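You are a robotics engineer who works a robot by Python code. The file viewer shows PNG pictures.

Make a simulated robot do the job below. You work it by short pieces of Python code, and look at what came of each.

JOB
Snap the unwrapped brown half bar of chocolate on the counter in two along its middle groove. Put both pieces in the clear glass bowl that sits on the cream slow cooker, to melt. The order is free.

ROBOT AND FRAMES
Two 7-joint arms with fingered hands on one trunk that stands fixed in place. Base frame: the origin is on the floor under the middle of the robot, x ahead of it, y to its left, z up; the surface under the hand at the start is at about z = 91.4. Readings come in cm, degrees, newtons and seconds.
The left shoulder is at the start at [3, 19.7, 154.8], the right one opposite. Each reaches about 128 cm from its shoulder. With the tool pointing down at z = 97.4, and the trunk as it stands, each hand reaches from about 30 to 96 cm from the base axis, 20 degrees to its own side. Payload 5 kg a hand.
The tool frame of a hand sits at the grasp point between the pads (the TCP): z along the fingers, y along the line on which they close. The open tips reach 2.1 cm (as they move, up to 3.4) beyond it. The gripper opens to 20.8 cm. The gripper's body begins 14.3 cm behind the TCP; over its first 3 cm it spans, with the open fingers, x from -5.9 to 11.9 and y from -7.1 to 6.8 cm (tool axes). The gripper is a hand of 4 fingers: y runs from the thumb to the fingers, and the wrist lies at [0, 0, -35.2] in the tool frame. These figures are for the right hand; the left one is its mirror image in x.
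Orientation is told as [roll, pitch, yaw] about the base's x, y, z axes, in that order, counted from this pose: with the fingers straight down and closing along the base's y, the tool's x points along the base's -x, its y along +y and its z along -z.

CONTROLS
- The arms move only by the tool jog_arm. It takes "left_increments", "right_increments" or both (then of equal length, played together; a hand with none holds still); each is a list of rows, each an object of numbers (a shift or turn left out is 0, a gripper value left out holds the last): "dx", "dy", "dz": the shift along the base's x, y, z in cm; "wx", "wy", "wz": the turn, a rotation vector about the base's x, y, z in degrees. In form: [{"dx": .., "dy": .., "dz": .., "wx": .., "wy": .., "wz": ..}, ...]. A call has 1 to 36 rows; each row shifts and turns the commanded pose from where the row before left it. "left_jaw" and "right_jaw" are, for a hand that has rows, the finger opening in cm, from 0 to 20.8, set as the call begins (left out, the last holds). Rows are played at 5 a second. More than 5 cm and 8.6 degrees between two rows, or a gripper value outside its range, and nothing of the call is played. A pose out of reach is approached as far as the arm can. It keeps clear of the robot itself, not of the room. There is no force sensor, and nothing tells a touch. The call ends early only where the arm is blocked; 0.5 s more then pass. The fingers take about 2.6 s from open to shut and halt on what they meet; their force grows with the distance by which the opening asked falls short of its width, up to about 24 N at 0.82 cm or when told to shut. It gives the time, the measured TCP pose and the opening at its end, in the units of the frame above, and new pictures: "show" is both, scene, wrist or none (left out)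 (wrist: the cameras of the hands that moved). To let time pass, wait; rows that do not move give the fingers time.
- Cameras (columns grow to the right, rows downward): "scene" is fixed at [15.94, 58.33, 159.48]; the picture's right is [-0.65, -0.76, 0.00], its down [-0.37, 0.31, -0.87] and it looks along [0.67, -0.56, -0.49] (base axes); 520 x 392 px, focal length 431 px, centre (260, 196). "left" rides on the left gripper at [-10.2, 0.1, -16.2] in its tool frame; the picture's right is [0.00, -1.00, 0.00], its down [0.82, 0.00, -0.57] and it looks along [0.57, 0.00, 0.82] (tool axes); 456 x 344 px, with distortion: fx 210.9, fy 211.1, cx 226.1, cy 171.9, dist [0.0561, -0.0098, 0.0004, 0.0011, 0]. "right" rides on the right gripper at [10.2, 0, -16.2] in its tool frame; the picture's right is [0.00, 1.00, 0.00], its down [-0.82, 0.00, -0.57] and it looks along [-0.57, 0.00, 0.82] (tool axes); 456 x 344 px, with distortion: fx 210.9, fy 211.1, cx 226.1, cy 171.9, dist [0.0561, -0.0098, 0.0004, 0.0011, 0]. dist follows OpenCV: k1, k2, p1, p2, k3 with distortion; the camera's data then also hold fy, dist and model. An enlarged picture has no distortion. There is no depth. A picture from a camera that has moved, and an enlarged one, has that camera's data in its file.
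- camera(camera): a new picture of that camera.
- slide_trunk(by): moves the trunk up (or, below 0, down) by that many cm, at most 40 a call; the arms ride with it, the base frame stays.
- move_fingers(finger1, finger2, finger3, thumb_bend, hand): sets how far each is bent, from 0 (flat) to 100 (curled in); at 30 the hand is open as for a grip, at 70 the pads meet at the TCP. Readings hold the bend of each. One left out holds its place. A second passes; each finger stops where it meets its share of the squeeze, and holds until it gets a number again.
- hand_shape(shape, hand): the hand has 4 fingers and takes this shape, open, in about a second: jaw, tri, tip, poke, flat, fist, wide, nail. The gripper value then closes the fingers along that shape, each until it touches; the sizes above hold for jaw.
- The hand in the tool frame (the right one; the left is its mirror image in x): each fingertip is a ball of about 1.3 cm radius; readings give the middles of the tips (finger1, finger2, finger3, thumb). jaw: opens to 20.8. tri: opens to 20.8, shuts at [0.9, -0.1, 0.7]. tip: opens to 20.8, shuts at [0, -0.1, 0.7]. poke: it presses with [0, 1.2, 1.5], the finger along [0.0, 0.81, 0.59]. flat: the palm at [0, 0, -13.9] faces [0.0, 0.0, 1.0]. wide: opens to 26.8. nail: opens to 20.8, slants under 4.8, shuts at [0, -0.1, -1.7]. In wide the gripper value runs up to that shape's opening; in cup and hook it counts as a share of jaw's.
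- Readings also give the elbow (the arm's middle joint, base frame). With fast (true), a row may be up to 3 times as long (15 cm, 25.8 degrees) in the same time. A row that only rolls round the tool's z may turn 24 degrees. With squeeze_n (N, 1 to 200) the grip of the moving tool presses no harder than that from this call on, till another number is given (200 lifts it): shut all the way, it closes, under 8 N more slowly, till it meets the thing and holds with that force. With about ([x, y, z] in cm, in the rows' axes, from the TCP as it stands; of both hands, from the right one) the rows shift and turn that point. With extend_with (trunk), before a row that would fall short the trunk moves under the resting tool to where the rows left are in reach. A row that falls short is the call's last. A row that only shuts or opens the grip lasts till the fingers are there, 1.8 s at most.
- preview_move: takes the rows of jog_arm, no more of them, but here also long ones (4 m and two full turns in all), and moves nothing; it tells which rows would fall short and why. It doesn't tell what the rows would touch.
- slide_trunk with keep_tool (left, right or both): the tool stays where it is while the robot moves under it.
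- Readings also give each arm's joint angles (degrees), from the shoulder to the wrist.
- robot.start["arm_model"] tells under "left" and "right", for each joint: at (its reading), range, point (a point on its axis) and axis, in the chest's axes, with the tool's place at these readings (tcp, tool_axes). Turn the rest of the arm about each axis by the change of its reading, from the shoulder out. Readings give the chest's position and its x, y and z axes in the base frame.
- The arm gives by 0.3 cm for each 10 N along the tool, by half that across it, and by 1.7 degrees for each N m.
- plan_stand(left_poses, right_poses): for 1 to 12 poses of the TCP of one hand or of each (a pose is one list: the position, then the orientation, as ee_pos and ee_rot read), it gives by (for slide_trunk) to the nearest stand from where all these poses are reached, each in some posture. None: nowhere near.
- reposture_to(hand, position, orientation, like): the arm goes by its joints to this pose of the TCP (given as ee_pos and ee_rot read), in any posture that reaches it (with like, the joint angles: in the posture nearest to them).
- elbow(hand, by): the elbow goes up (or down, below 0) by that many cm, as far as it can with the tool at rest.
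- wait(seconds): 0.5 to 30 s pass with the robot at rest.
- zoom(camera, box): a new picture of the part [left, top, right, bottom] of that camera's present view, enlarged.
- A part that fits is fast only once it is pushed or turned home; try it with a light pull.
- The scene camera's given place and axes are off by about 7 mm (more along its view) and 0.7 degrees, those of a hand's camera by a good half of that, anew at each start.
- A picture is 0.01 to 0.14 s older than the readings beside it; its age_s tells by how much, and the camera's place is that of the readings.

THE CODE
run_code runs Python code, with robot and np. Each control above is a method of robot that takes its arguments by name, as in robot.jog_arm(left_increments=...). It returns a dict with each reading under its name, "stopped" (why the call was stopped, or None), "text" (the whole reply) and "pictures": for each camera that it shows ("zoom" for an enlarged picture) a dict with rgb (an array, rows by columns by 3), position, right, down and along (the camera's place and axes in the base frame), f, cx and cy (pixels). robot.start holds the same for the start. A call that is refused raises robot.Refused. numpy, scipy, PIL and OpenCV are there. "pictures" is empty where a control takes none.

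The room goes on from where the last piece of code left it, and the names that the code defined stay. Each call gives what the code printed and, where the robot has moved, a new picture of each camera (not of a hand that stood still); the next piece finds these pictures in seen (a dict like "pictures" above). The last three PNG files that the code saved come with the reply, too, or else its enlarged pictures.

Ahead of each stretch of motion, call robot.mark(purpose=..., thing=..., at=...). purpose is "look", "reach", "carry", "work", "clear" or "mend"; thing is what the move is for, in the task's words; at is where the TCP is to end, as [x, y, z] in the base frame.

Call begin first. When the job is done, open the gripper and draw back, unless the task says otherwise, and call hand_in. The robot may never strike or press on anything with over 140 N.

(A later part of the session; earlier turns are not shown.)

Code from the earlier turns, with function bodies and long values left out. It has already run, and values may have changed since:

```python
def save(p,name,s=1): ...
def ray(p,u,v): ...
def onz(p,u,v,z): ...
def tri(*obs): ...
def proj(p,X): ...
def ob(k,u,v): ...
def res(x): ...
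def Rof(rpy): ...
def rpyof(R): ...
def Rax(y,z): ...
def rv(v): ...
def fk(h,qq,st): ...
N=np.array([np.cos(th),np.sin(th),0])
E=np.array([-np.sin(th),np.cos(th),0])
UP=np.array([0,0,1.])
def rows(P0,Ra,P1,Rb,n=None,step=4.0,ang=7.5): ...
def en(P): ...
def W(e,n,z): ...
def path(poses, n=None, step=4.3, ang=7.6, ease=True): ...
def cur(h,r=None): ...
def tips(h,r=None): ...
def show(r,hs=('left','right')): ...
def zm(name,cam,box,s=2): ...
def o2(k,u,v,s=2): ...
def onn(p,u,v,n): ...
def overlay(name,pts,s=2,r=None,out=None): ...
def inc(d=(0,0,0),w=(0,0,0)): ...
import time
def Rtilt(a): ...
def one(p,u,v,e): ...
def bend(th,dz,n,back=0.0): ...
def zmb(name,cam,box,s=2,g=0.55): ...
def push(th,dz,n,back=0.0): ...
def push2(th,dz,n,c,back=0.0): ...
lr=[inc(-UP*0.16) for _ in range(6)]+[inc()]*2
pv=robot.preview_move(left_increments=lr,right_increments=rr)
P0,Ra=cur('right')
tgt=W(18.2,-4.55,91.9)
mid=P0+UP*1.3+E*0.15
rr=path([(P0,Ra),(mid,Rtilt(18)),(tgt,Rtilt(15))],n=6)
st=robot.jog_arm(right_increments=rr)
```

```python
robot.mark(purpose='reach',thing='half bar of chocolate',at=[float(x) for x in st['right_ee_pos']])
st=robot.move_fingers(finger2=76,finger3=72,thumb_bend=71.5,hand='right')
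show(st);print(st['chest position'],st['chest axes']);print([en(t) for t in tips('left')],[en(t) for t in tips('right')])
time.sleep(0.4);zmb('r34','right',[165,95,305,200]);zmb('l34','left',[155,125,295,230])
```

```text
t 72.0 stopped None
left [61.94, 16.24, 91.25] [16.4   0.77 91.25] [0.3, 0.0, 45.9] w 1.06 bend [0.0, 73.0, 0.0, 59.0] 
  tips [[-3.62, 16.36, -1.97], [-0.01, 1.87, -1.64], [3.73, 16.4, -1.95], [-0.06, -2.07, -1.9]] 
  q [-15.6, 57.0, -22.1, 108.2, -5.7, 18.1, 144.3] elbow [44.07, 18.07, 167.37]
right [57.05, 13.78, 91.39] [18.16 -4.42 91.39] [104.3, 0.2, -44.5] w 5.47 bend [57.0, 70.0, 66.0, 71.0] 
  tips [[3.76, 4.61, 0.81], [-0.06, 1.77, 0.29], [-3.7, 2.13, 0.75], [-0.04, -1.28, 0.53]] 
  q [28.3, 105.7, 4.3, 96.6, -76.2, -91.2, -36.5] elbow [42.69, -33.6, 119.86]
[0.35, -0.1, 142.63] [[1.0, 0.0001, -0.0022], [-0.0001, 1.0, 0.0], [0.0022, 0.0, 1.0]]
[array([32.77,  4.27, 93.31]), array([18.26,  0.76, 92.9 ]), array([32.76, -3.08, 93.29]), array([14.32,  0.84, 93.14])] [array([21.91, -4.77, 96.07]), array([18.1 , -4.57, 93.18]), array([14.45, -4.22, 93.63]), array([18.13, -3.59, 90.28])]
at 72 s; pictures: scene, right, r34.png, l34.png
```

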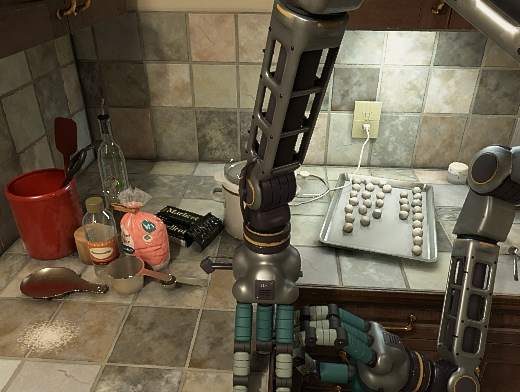

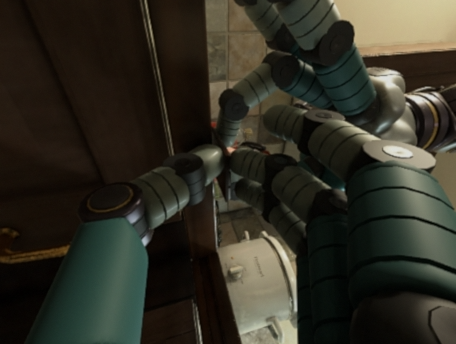

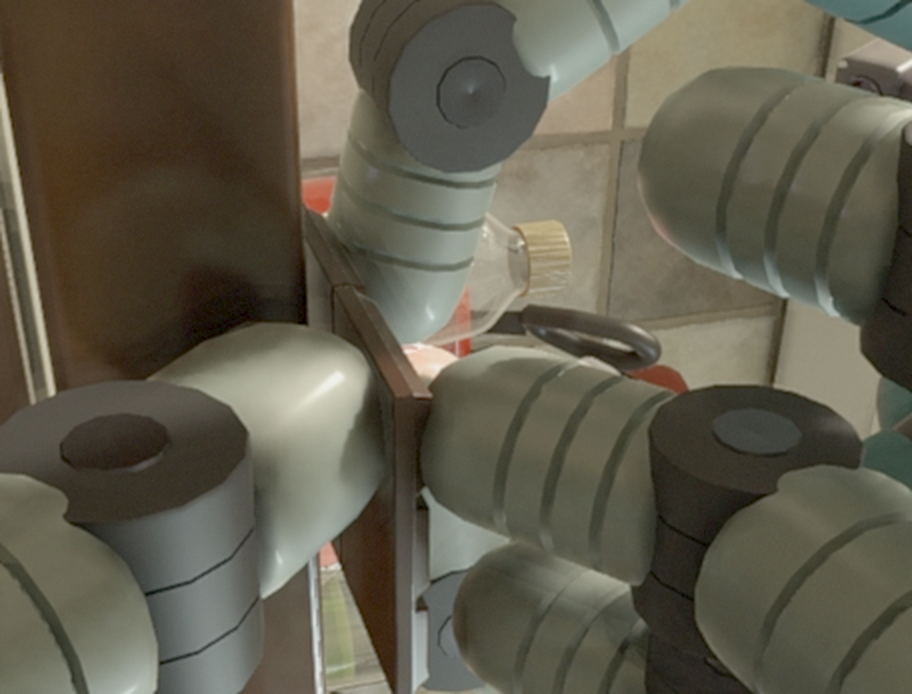

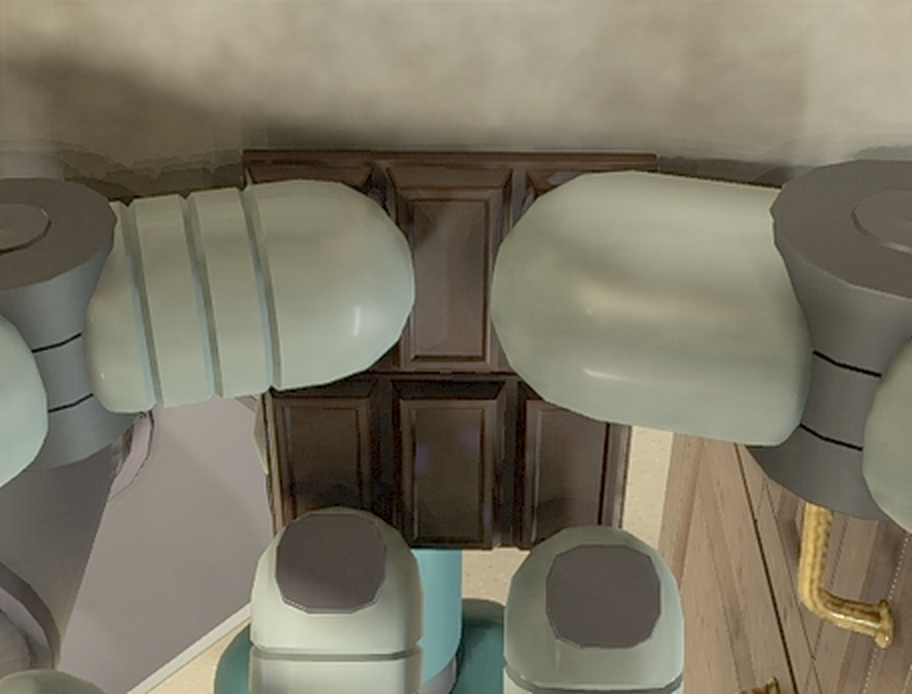

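```python
st=robot.move_fingers(finger3=72,hand='right');print(st['right_bend'],st['right_fingertips'],st['chest axes'][2],[en(t) for t in tips('right')])
time.sleep(0.3);zmb('l35a','left',[155,125,295,230])
robot.mark(purpose='work',thing='half bar of chocolate',at=[float(x) for x in W(18.1,-4.2,89.3)])
rr=push2(4,2.5,9,[0,1.7,0.5],back=-0.15);lr=[inc() for _ in rr]
pv=robot.preview_move(right_increments=rr);print(pv['text'])
if 'every row is in reach' in pv['text'] and st['right_fingertips'][2][1]<1.95:
    st=robot.jog_arm(right_increments=rr)
    show(st);print(st['chest position'],st['chest axes']);print([en(t) for t in tips('left')],[en(t) for t in tips('right')])
    time.sleep(0.4);zmb('r35','right',[165,95,305,200]);zmb('l35','left',[155,125,295,230])
```

```text
[57.0, 70.0, 70.0, 70.0] [[3.76, 4.61, 0.81], [0.02, 1.59, 0.28], [-3.66, 1.44, 0.69], [0.04, -1.56, 0.4]] [0.0019, -0.0002, 1.0] [array([21.9 , -4.86, 96.27]), array([18.15, -4.61, 93.23]), array([14.47, -4.17, 93.2 ]), array([18.16, -3.71, 90.21])]
every row is in reach
right fingertips at the last pose, as now bent (base frame): [[54.1, 15.8, 93.9], [57.1, 13.6, 90.9], [60.0, 11.3, 90.9], [57.9, 14.4, 88.1]]
t 75.2 stopped None
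left [61.94, 16.26, 91.25] [16.41  0.78 91.25] [0.2, -0.5, 45.8] w 1.09 bend [0.0, 73.0, 0.0, 59.0] 
  tips [[-3.62, 16.36, -1.97], [-0.07, 1.74, -1.59], [3.73, 16.4, -1.95], [-0.06, -2.07, -1.9]] 
  q [-15.8, 57.4, -22.4, 108.0, -5.8, 17.8, 144.4] elbow [44.68, 18.21, 167.24]
right [57.3, 13.71, 90.26] [17.94 -4.29 90.26] [110.1, -1.0, -44.7] w 5.71 bend [57.0, 66.0, 66.0, 70.0] 
  tips [[3.76, 4.61, 0.81], [-0.05, 2.53, 0.63], [-3.67, 2.29, 0.98], [0.02, -1.55, 0.61]] 
  q [28.7, 110.6, 4.3, 87.9, -79.9, -94.8, -33.9] elbow [40.97, -31.98, 116.29]
[0.07, 0.02, 142.63] [[1.0, 0.0, 0.0003], [0.0, 1.0, 0.0009], [-0.0003, -0.0009, 1.0]]
[array([32.78,  4.3 , 93.31]), array([18.15,  0.83, 92.85]), array([32.79, -3.05, 93.22]), array([14.34,  0.83, 93.14])] [array([21.78, -5.1 , 94.8 ]), array([17.93, -4.57, 92.85]), array([14.31, -4.17, 92.81]), array([17.93, -3.19, 89.01])]
at 75 s; pictures: scene, right, l35a.png, r35.png, l35.png
```

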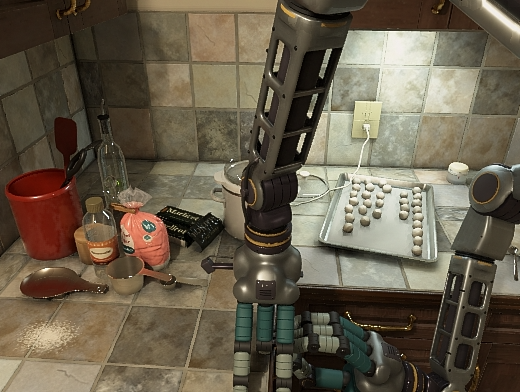

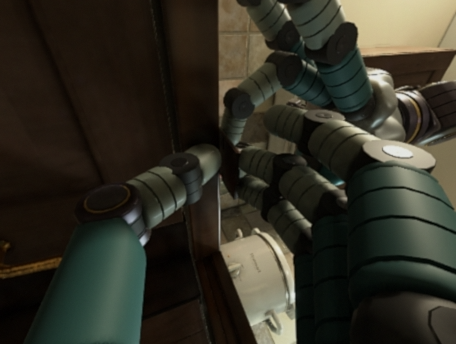

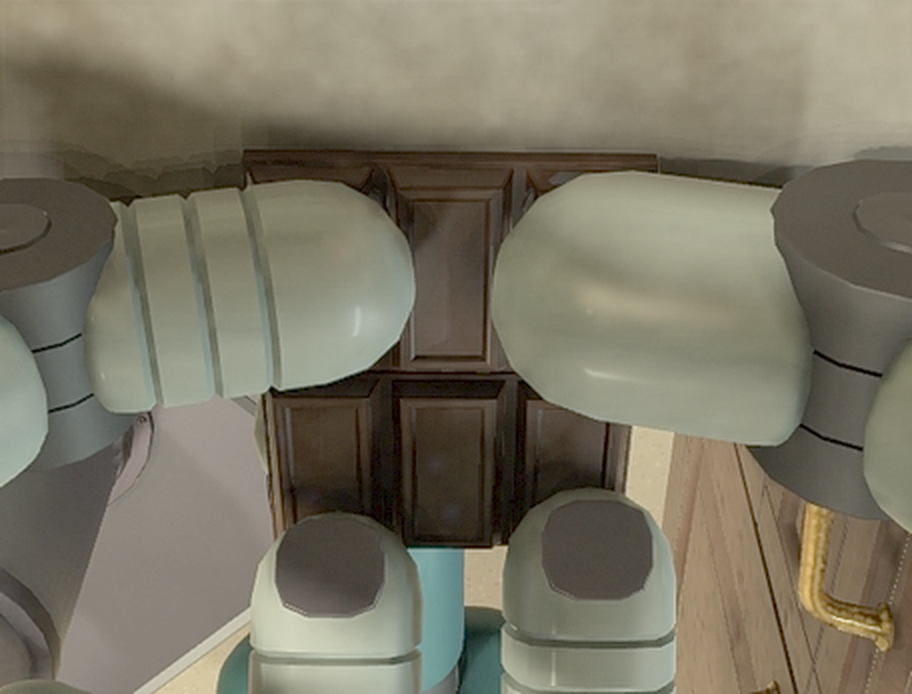

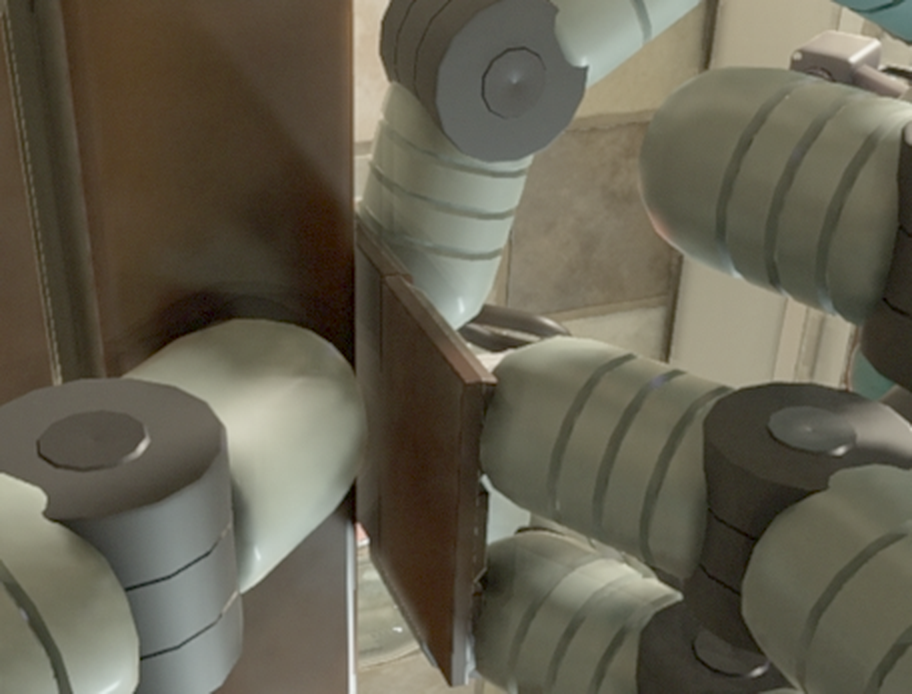

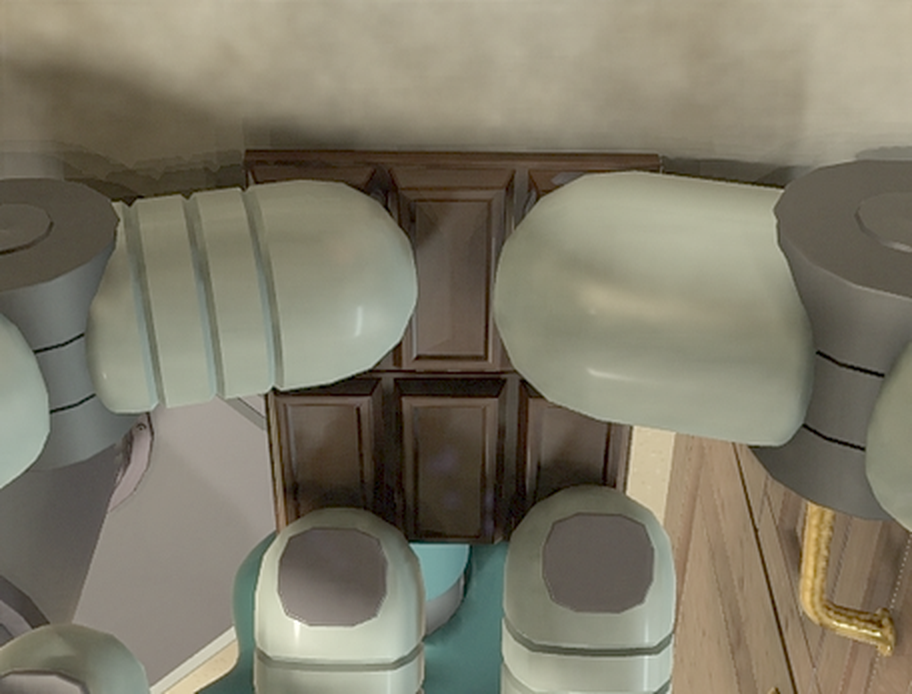

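```python
st=robot.move_fingers(thumb_bend=73.7,hand='right');print(st['right_bend'],st['right_fingertips'],st['chest axes'][2],[en(t) for t in tips('right')])
robot.mark(purpose='work',thing='half bar of chocolate',at=[float(x) for x in W(18.1,-4.1,88.5)])
rr=push2(3,1.0,6,[0,2.4,0.8]);lr=[inc(-UP*0.1) for _ in range(3)]+[inc()]*3
pv=robot.preview_move(left_increments=lr,right_increments=rr);print(pv['text'])
if 'every row is in reach' in pv['text']:
    st=robot.jog_arm(left_increments=lr,right_increments=rr)
    show(st);print(st['chest position'],st['chest axes']);print([en(t) for t in tips('left')],[en(t) for t in tips('right')])
    time.sleep(0.4);zmb('r36','right',[165,95,305,200]);zmb('l36','left',[155,125,295,230])
```

```text
[57.0, 66.0, 66.0, 73.0] [[3.76, 4.61, 0.81], [-0.05, 2.53, 0.63], [-3.67, 2.29, 0.98], [-0.03, -0.67, 0.21]] [-0.0003, -0.0009, 1.0] [array([21.77, -5.08, 94.8 ]), array([17.92, -4.56, 92.85]), array([14.3 , -4.17, 92.81]), array([17.89, -3.86, 89.7 ])]
every row is in reach
left fingertips at the last pose, as now bent (base frame): [[52.9, 30.4, 91.5], [60.8, 17.4, 91.1], [47.7, 25.1, 91.4], [63.4, 14.8, 91.4]]
right fingertips at the last pose, as now bent (base frame): [[54.0, 15.7, 92.9], [57.1, 13.6, 90.8], [60.1, 11.3, 90.8], [57.7, 14.2, 87.7]]
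t 78.3 stopped None
left [61.97, 16.22, 91.28] [16.36  0.77 91.28] [0.1, -0.9, 45.8] w 1.16 bend [0.0, 73.0, 0.0, 59.0] 
  tips [[-3.62, 16.36, -1.97], [-0.03, 1.74, -1.64], [3.73, 16.4, -1.95], [-0.06, -2.07, -1.9]] 
  q [-16.3, 57.5, -22.8, 108.1, -5.7, 17.5, 144.7] elbow [44.18, 17.86, 167.29]
right [57.13, 13.72, 89.5] [18.06 -4.4  89.5 ] [113.1, -1.1, -44.7] w 4.97 bend [57.0, 63.0, 63.0, 73.0] 
  tips [[3.76, 4.61, 0.81], [0.03, 3.23, 0.85], [-3.71, 2.97, 1.23], [-0.03, -0.67, 0.21]] 
  q [28.8, 113.5, 4.4, 82.6, -81.7, -96.7, -31.8] elbow [39.74, -30.68, 114.2]
[-0.17, -0.16, 142.61] [[1.0, 0.0, 0.0009], [0.0, 1.0, 0.0012], [-0.0009, -0.0012, 1.0]]
[array([32.74,  4.27, 93.34]), array([18.1 ,  0.77, 92.92]), array([32.74, -3.07, 93.2 ]), array([14.29,  0.81, 93.18])] [array([21.91, -5.45, 93.99]), array([18.16, -4.89, 92.8 ]), array([14.42, -4.45, 92.79]), array([18.02, -3.95, 88.97])]
at 78 s; pictures: scene, right, r36.png, l36.png
```

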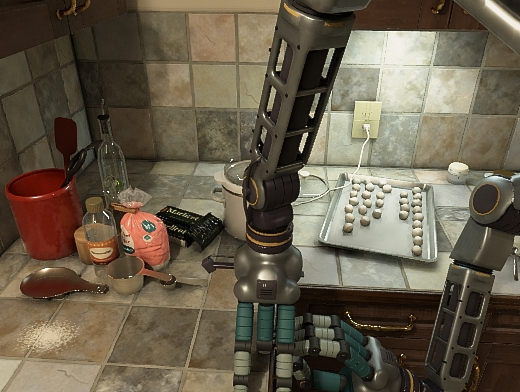

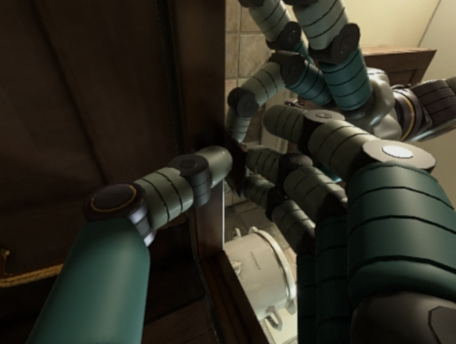

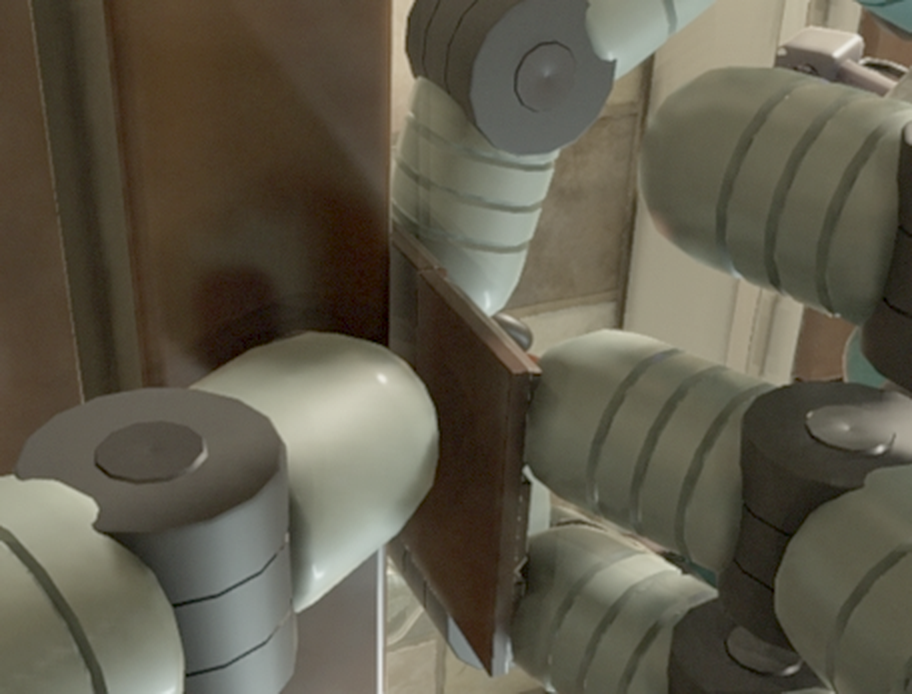

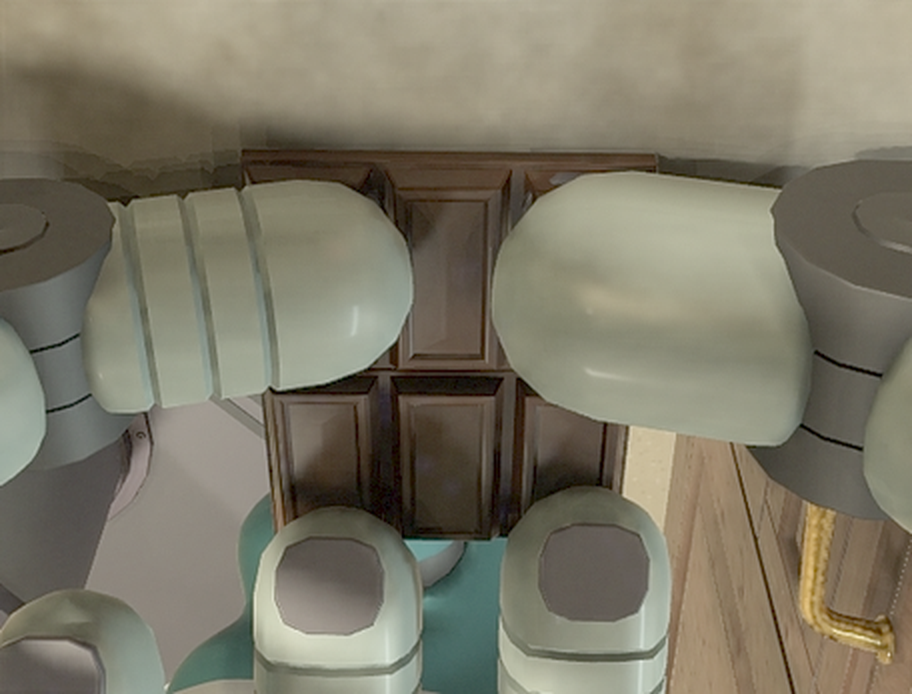

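```python
def Rth(a): # thumb on top, tool pointing a degrees below level
    z=N*np.cos(np.radians(a))-UP*np.sin(np.radians(a));return Rax(-UP,z)
P0,Ra=cur('right');P0=P0-UP*1.0
SB=W(16.6,-11.0,94.5)
def turn_rows(P0,Ra,sgn):
    rr=[inc(-N*1.5+UP*0.3),inc(-N*2.5+UP*0.7)];P1=P0-N*4+UP*1.0
    rr+=path([(P1,Ra),(SB,Rtilt(-30))],n=8,ease=False)
    z=Rtilt(-30)[:,2]
    rr+=[inc(w=z*sgn*a) for a in (12,22,23.5,23.5,23.5,23.5,23,19,10)]
    return rr
for sgn in (1,-1):
    pv=robot.preview_move(right_increments=turn_rows(P0,Ra,sgn)+rows(SB,Rth(30),W(16.6,-2,93),Rth(30),n=3));print(sgn,pv['text'])
print(st['text'][-420:])
```

```text
1 every row is in reach
right fingertips at the last pose, as now bent (base frame): [[61.5, 10.9, 88.3], [59.4, 14.0, 89.6], [57.2, 17.0, 89.7], [60.4, 14.9, 93.3]]
-1 every row is in reach
right fingertips at the last pose, as now bent (base frame): [[61.5, 10.9, 88.3], [59.4, 14.0, 89.6], [57.2, 17.0, 89.7], [60.4, 14.9, 93.3]]
 1.23], [-0.03, -0.67, 0.21]]
right_joint angles: [28.8, 113.5, 4.4, 82.6, -81.7, -96.7, -31.8]
right_elbow: [39.74, -30.68, 114.2]
left joints allow a turn about the tool's z of: [360.0, -90.0]
right joints allow a turn about the tool's z of: [200.0, -150.0]
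trunk travel left (down, up): [-28.0, 21.0]
chest position: [-0.17, -0.16, 142.61]
chest axes: [[1.0, 0.0, 0.0009], [0.0, 1.0, 0.0012], [-0.0009, -0.0012, 1.0]]
at 78 s; pictures: scene
```

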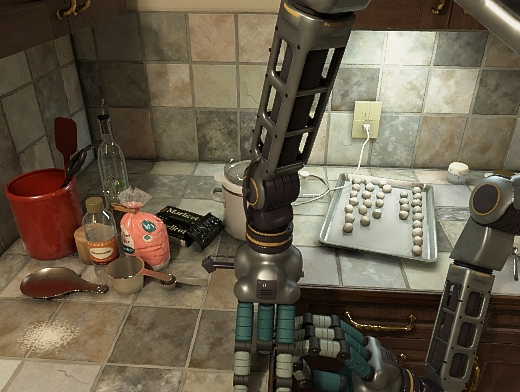

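```python
show(st)
print(st['text'][:3000])
zmb('a','right',[165,95,305,200]); zmb('b','left',[155,125,295,230]); zmb('c','scene',[225,280,365,385])
```

```text
t 78.3 stopped None
left [61.97, 16.22, 91.28] [16.36  0.77 91.28] [0.1, -0.9, 45.8] w 1.16 bend [0.0, 73.0, 0.0, 59.0] 
  tips [[-3.62, 16.36, -1.97], [-0.03, 1.74, -1.64], [3.73, 16.4, -1.95], [-0.06, -2.07, -1.9]] 
  q [-16.3, 57.5, -22.8, 108.1, -5.7, 17.5, 144.7] elbow [44.18, 17.86, 167.29]
right [57.13, 13.72, 89.5] [18.06 -4.4  89.5 ] [113.1, -1.1, -44.7] w 4.97 bend [57.0, 63.0, 63.0, 73.0] 
  tips [[3.76, 4.61, 0.81], [0.03, 3.23, 0.85], [-3.71, 2.97, 1.23], [-0.03, -0.67, 0.21]] 
  q [28.8, 113.5, 4.4, 82.6, -81.7, -96.7, -31.8] elbow [39.74, -30.68, 114.2]
time_s: 78.3
left_ee_pos: [61.97, 16.22, 91.28]
left_ee_rot: [0.1, -0.9, 45.8]
left_grip_width: 1.16
left_shape: nail
left_bend: [0.0, 73.0, 0.0, 59.0]
left_fingertips: [[-3.62, 16.36, -1.97], [-0.03, 1.74, -1.64], [3.73, 16.4, -1.95], [-0.06, -2.07, -1.9]]
left_joint angles: [-16.3, 57.5, -22.8, 108.1, -5.7, 17.5, 144.7]
left_elbow: [44.18, 17.86, 167.29]
right_ee_pos: [57.13, 13.72, 89.5]
right_ee_rot: [113.1, -1.1, -44.7]
right_grip_width: 4.97
right_shape: fingers
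right_bend: [57.0, 63.0, 63.0, 73.0]
right_fingertips: [[3.76, 4.61, 0.81], [0.03, 3.23, 0.85], [-3.71, 2.97, 1.23], [-0.03, -0.67, 0.21]]
right_joint angles: [28.8, 113.5, 4.4, 82.6, -81.7, -96.7, -31.8]
right_elbow: [39.74, -30.68, 114.2]
left joints allow a turn about the tool's z of: [360.0, -90.0]
right joints allow a turn about the tool's z of: [200.0, -150.0]
trunk travel left (down, up): [-28.0, 21.0]
chest position: [-0.17, -0.16, 142.61]
chest axes: [[1.0, 0.0, 0.0009], [0.0, 1.0, 0.0012], [-0.0009, -0.0012, 1.0]]
at 78 s; pictures: a.png, b.png, c.png
```

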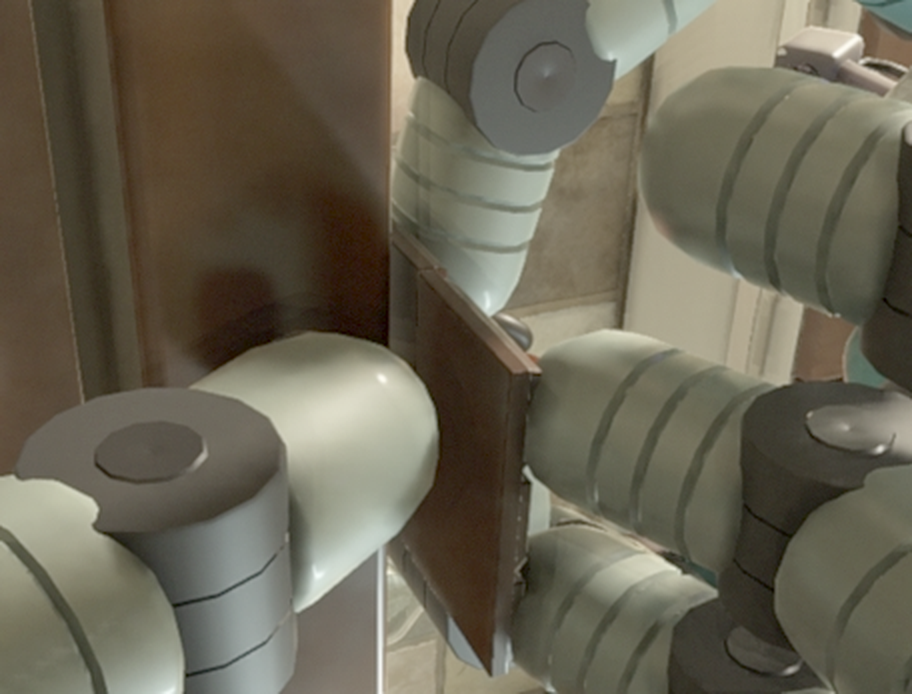

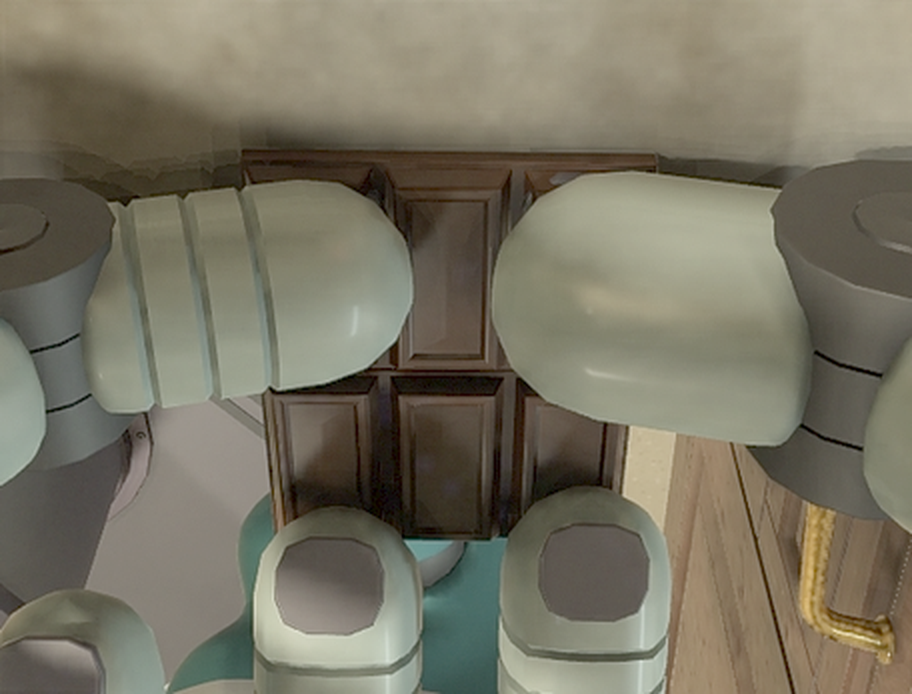

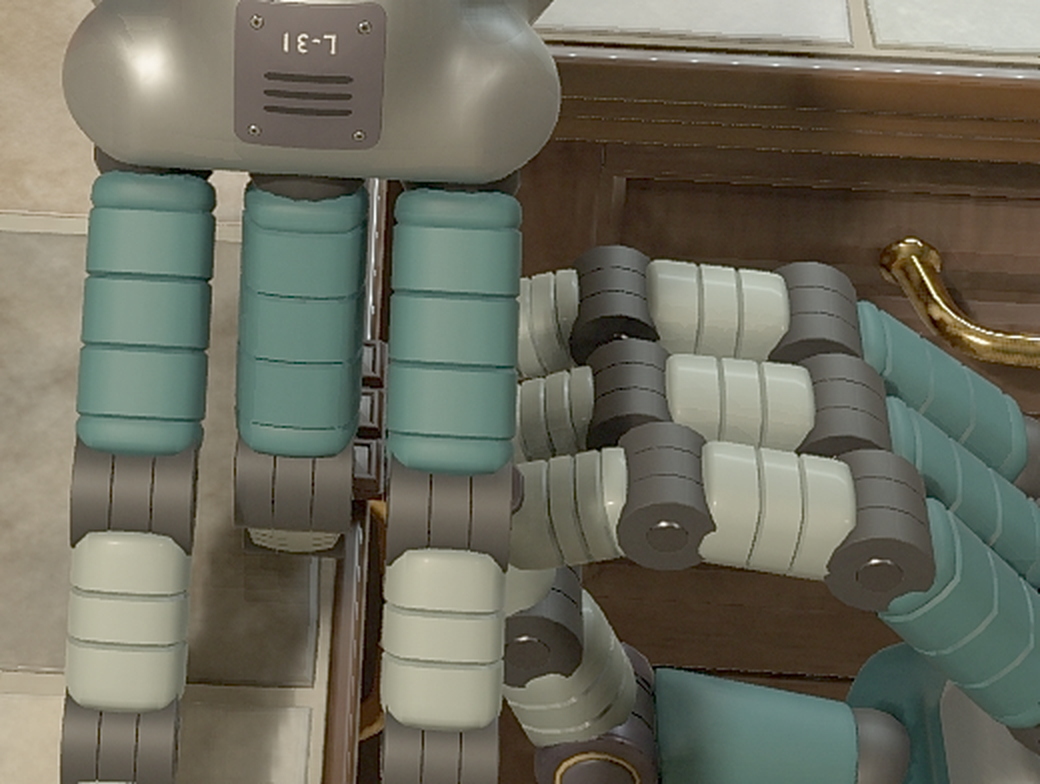

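```python
robot.mark(purpose='mend',thing='half bar of chocolate',at=[float(x) for x in SB])
st=robot.move_fingers(finger1=52,finger2=52,finger3=52,hand='right')
show(st); print(st['chest axes'])
zmb('a','right',[165,95,305,200]); zmb('b','left',[155,125,295,230])
```

```text
t 79.6 stopped None
left [61.99, 16.21, 91.24] [16.34  0.78 91.24] [0.2, -0.3, 45.8] w 1.17 bend [0.0, 73.0, 0.0, 59.0] 
  tips [[-3.62, 16.36, -1.97], [-0.03, 1.74, -1.64], [3.73, 16.4, -1.95], [-0.06, -2.07, -1.9]] 
  q [-15.8, 57.2, -22.3, 108.1, -5.7, 17.9, 144.3] elbow [44.39, 18.01, 167.47]
right [57.21, 13.89, 88.46] [18.13 -4.23 88.46] [112.1, 0.2, -44.5] w 6.09 bend [52.0, 52.0, 52.0, 73.0] 
  tips [[3.67, 5.94, 0.77], [0.05, 5.83, 0.8], [-3.75, 5.82, 1.05], [-0.03, -0.67, 0.21]] 
  q [29.1, 114.1, 4.2, 82.0, -81.3, -96.2, -30.6] elbow [39.96, -30.54, 113.78]
[[1.0, 0.0, -0.0012], [0.0, 1.0, 0.0005], [0.0012, -0.0005, 1.0]]
at 80 s; pictures: scene, right, a.png, b.png
```

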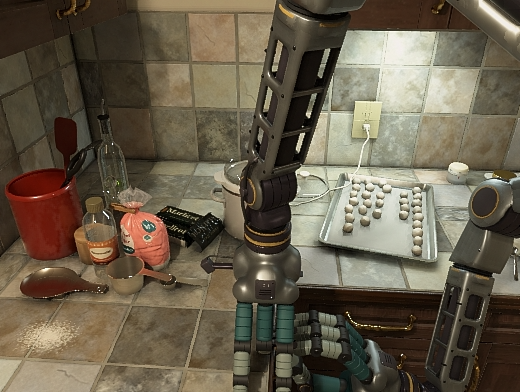

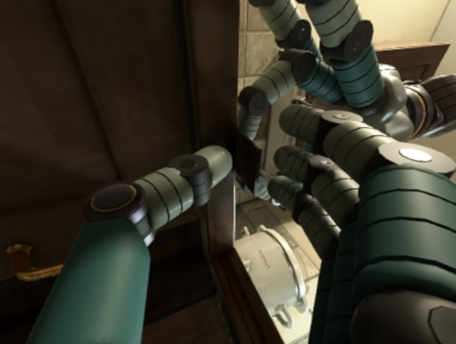

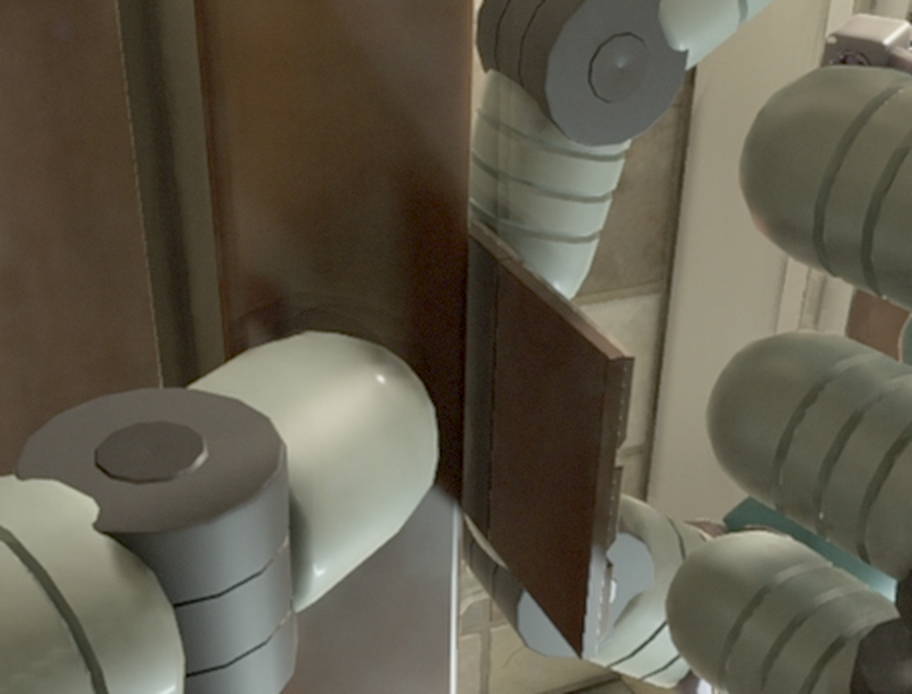

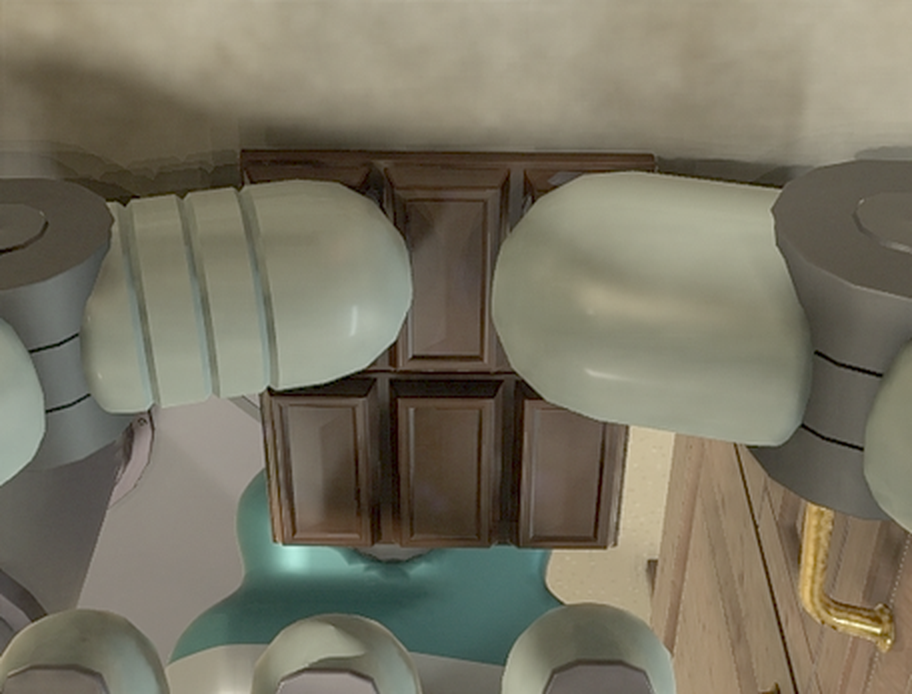

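```python
P0,Ra=cur('right')
rr=turn_rows(P0,Ra,+1)
ll=[inc(UP*0.45),inc(UP*0.45)]+[inc(np.zeros(3)) for _ in range(len(rr)-2)]
pv=robot.preview_move(right_increments=rr); print(pv['text'][:600])
st=robot.jog_arm(left_increments=ll,right_increments=rr)
show(st); print(st['chest axes'])
P,R=cur('right'); print(np.round(R,3), np.round(Rth(30),3))
zmb('a','right',[100,60,356,253]); zmb('b','left',[155,125,295,230])
```

```text
every row is in reach
right fingertips at the last pose, as now bent (base frame): [[54.7, 3.8, 88.8], [52.1, 6.4, 88.8], [49.6, 9.1, 88.8], [54.1, 8.4, 94.8]]
t 83.9 stopped None
left [62.08, 16.18, 91.41] [16.26  0.82 91.41] [0.0, -0.2, 45.7] w 1.18 bend [0.0, 72.0, 0.0, 59.0] 
  tips [[-3.62, 16.36, -1.97], [-0.03, 1.92, -1.52], [3.73, 16.4, -1.95], [-0.06, -2.07, -1.9]] 
  q [-15.0, 56.6, -21.2, 108.3, -8.4, 18.0, 146.5] elbow [44.2, 18.69, 167.41]
right [53.69, 7.97, 94.26] [ 16.49 -10.92  94.26] [-60.0, -0.5, 135.4] w 6.12 bend [52.0, 52.0, 52.0, 73.0] 
  tips [[3.67, 5.94, 0.77], [0.05, 5.83, 0.8], [-3.76, 6.04, 0.86], [-0.03, -0.67, 0.21]] 
  q [73.8, 102.3, 44.2, 135.8, -0.2, -41.6, 50.3] elbow [18.78, -55.78, 115.23]
[[1.0, 0.0001, -0.002], [-0.0001, 1.0, 0.0009], [0.002, -0.0009, 1.0]]
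[[ 0.71 -0.36  0.6 ]
 [-0.7  -0.35  0.62]
 [-0.01 -0.87 -0.5 ]] [[ 0.71 -0.35  0.61]
 [-0.7  -0.36  0.62]
 [ 0.   -0.87 -0.5 ]]
at 84 s; pictures: scene, right, a.png, b.png
```

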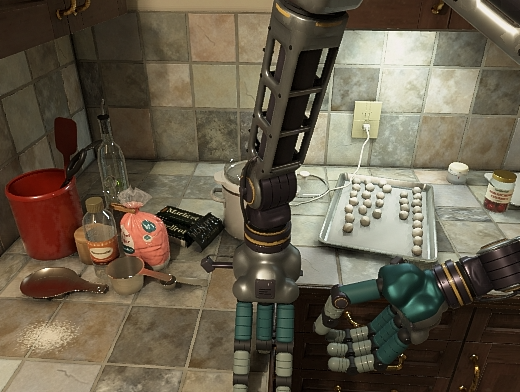

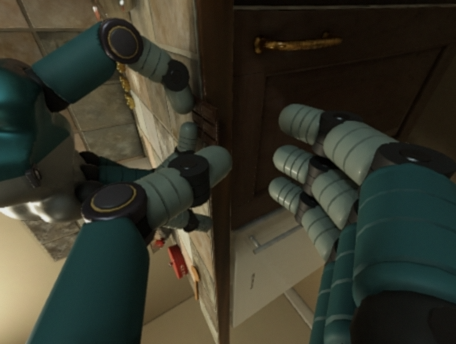

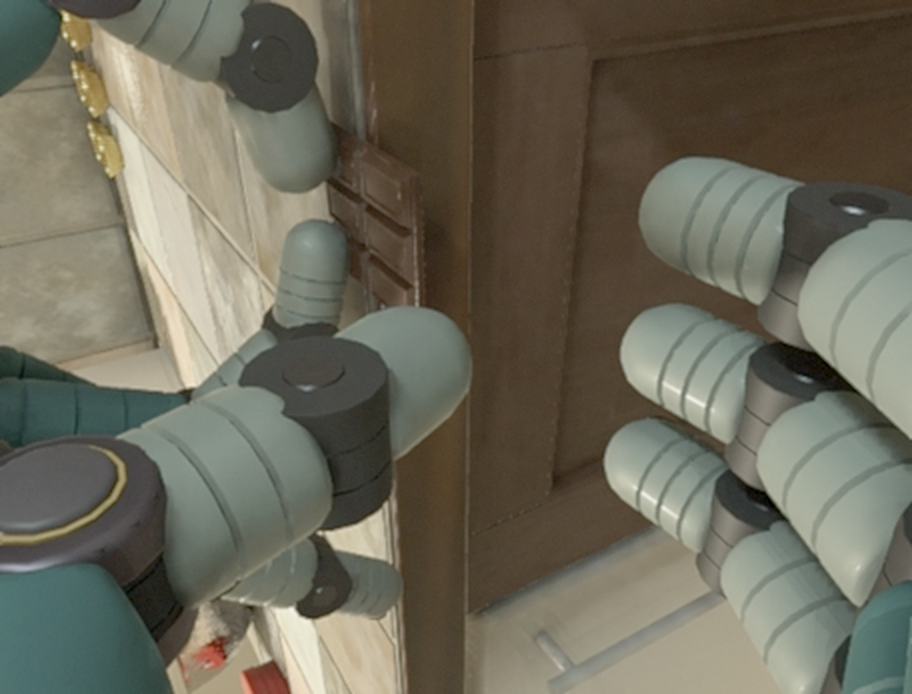

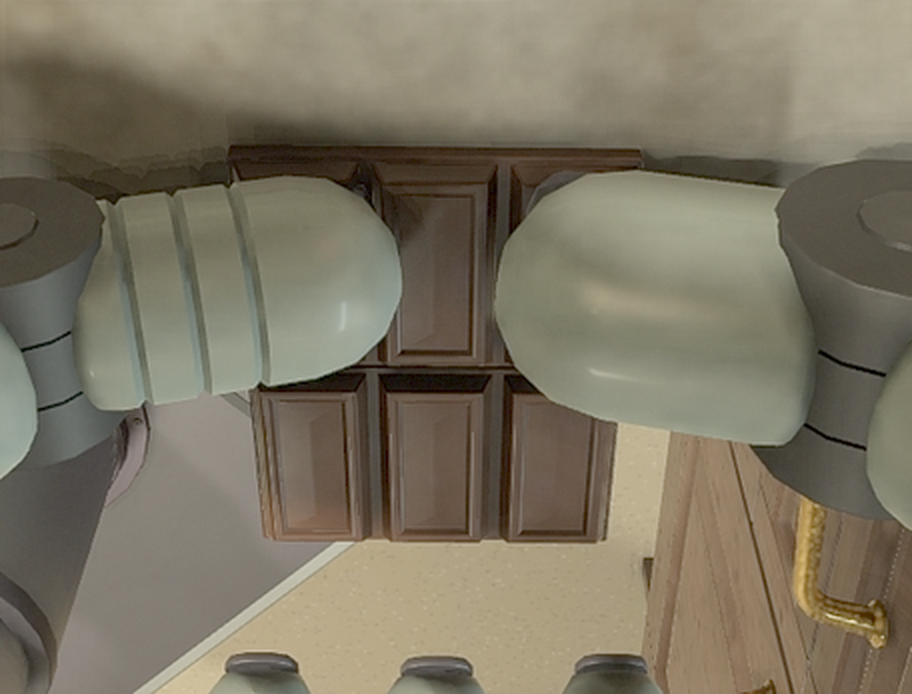

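```python
robot.mark(purpose='reach',thing='half bar of chocolate',at=[float(x) for x in W(16.6,-1.5,95)])
st=robot.move_fingers(thumb_bend=86,hand='right')
show(st); print(st['chest axes'])
print(np.round([en(t) for t in tips('right')],2))
zmb('a','right',[140,110,340,260]); zmb('b','left',[125,150,325,300]); zmb('c','scene',[280,265,420,371])
```

```text
t 85.2 stopped None
left [62.04, 16.21, 91.38] [16.31  0.81 91.38] [0.1, -0.2, 45.7] w 1.13 bend [0.0, 72.0, 0.0, 59.0] 
  tips [[-3.62, 16.36, -1.97], [-0.03, 1.92, -1.52], [3.73, 16.4, -1.95], [-0.06, -2.07, -1.9]] 
  q [-15.0, 56.6, -21.3, 108.3, -8.4, 18.0, 146.5] elbow [44.26, 18.34, 167.17]
right [53.67, 7.98, 94.24] [ 16.51 -10.92  94.24] [-60.2, -0.1, 135.5] w 4.61 bend [52.0, 52.0, 52.0, 90.0] 
  tips [[3.67, 5.94, 0.77], [0.05, 5.83, 0.8], [-3.76, 6.04, 0.86], [0.03, 2.09, -2.17]] 
  q [73.8, 102.4, 44.0, 135.8, -0.6, -41.6, 50.0] elbow [18.68, -55.75, 115.54]
[[1.0, 0.0, -0.002], [0.0, 1.0, 0.0009], [0.002, -0.0009, 1.0]]
[[ 12.85 -13.21  88.7 ]
 [ 16.47 -13.13  88.78]
 [ 20.28 -13.18  88.58]
 [ 16.48 -13.84  93.5 ]]
at 85 s; pictures: scene, right, a.png, b.png, c.png
```

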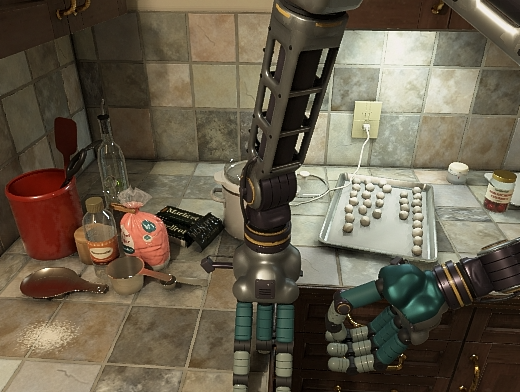

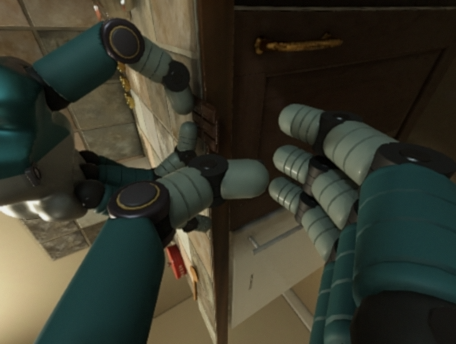

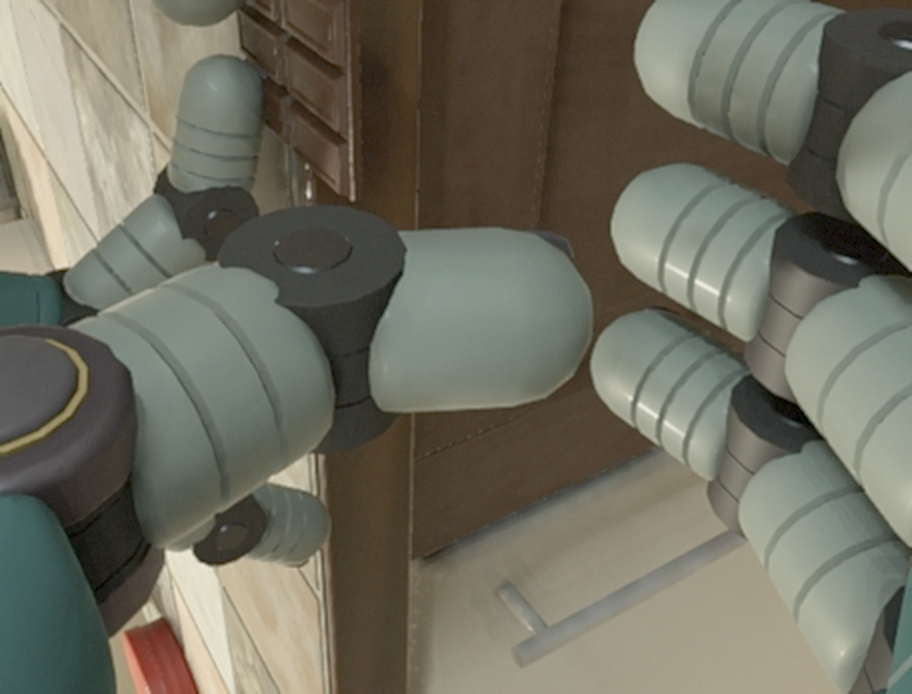

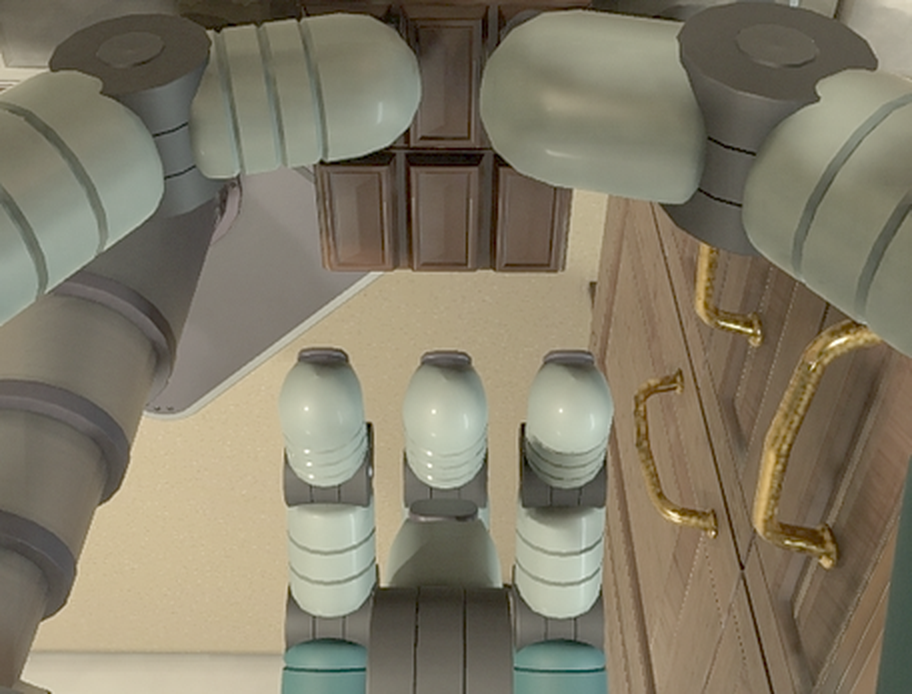

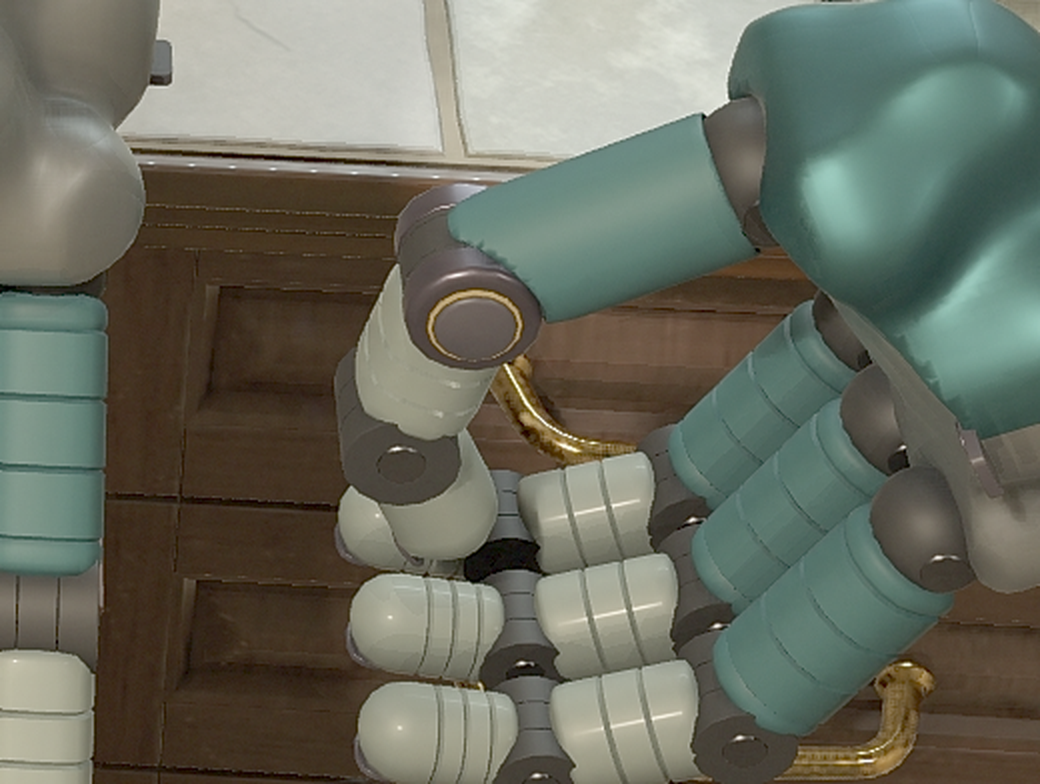

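```python
zmb('a','right',[90,100,390,326]); zmb('b','right',[170,85,250,145]); zmb('c','left',[165,130,285,220])
```

```text
at 85 s; pictures: a.png, b.png, c.png
```

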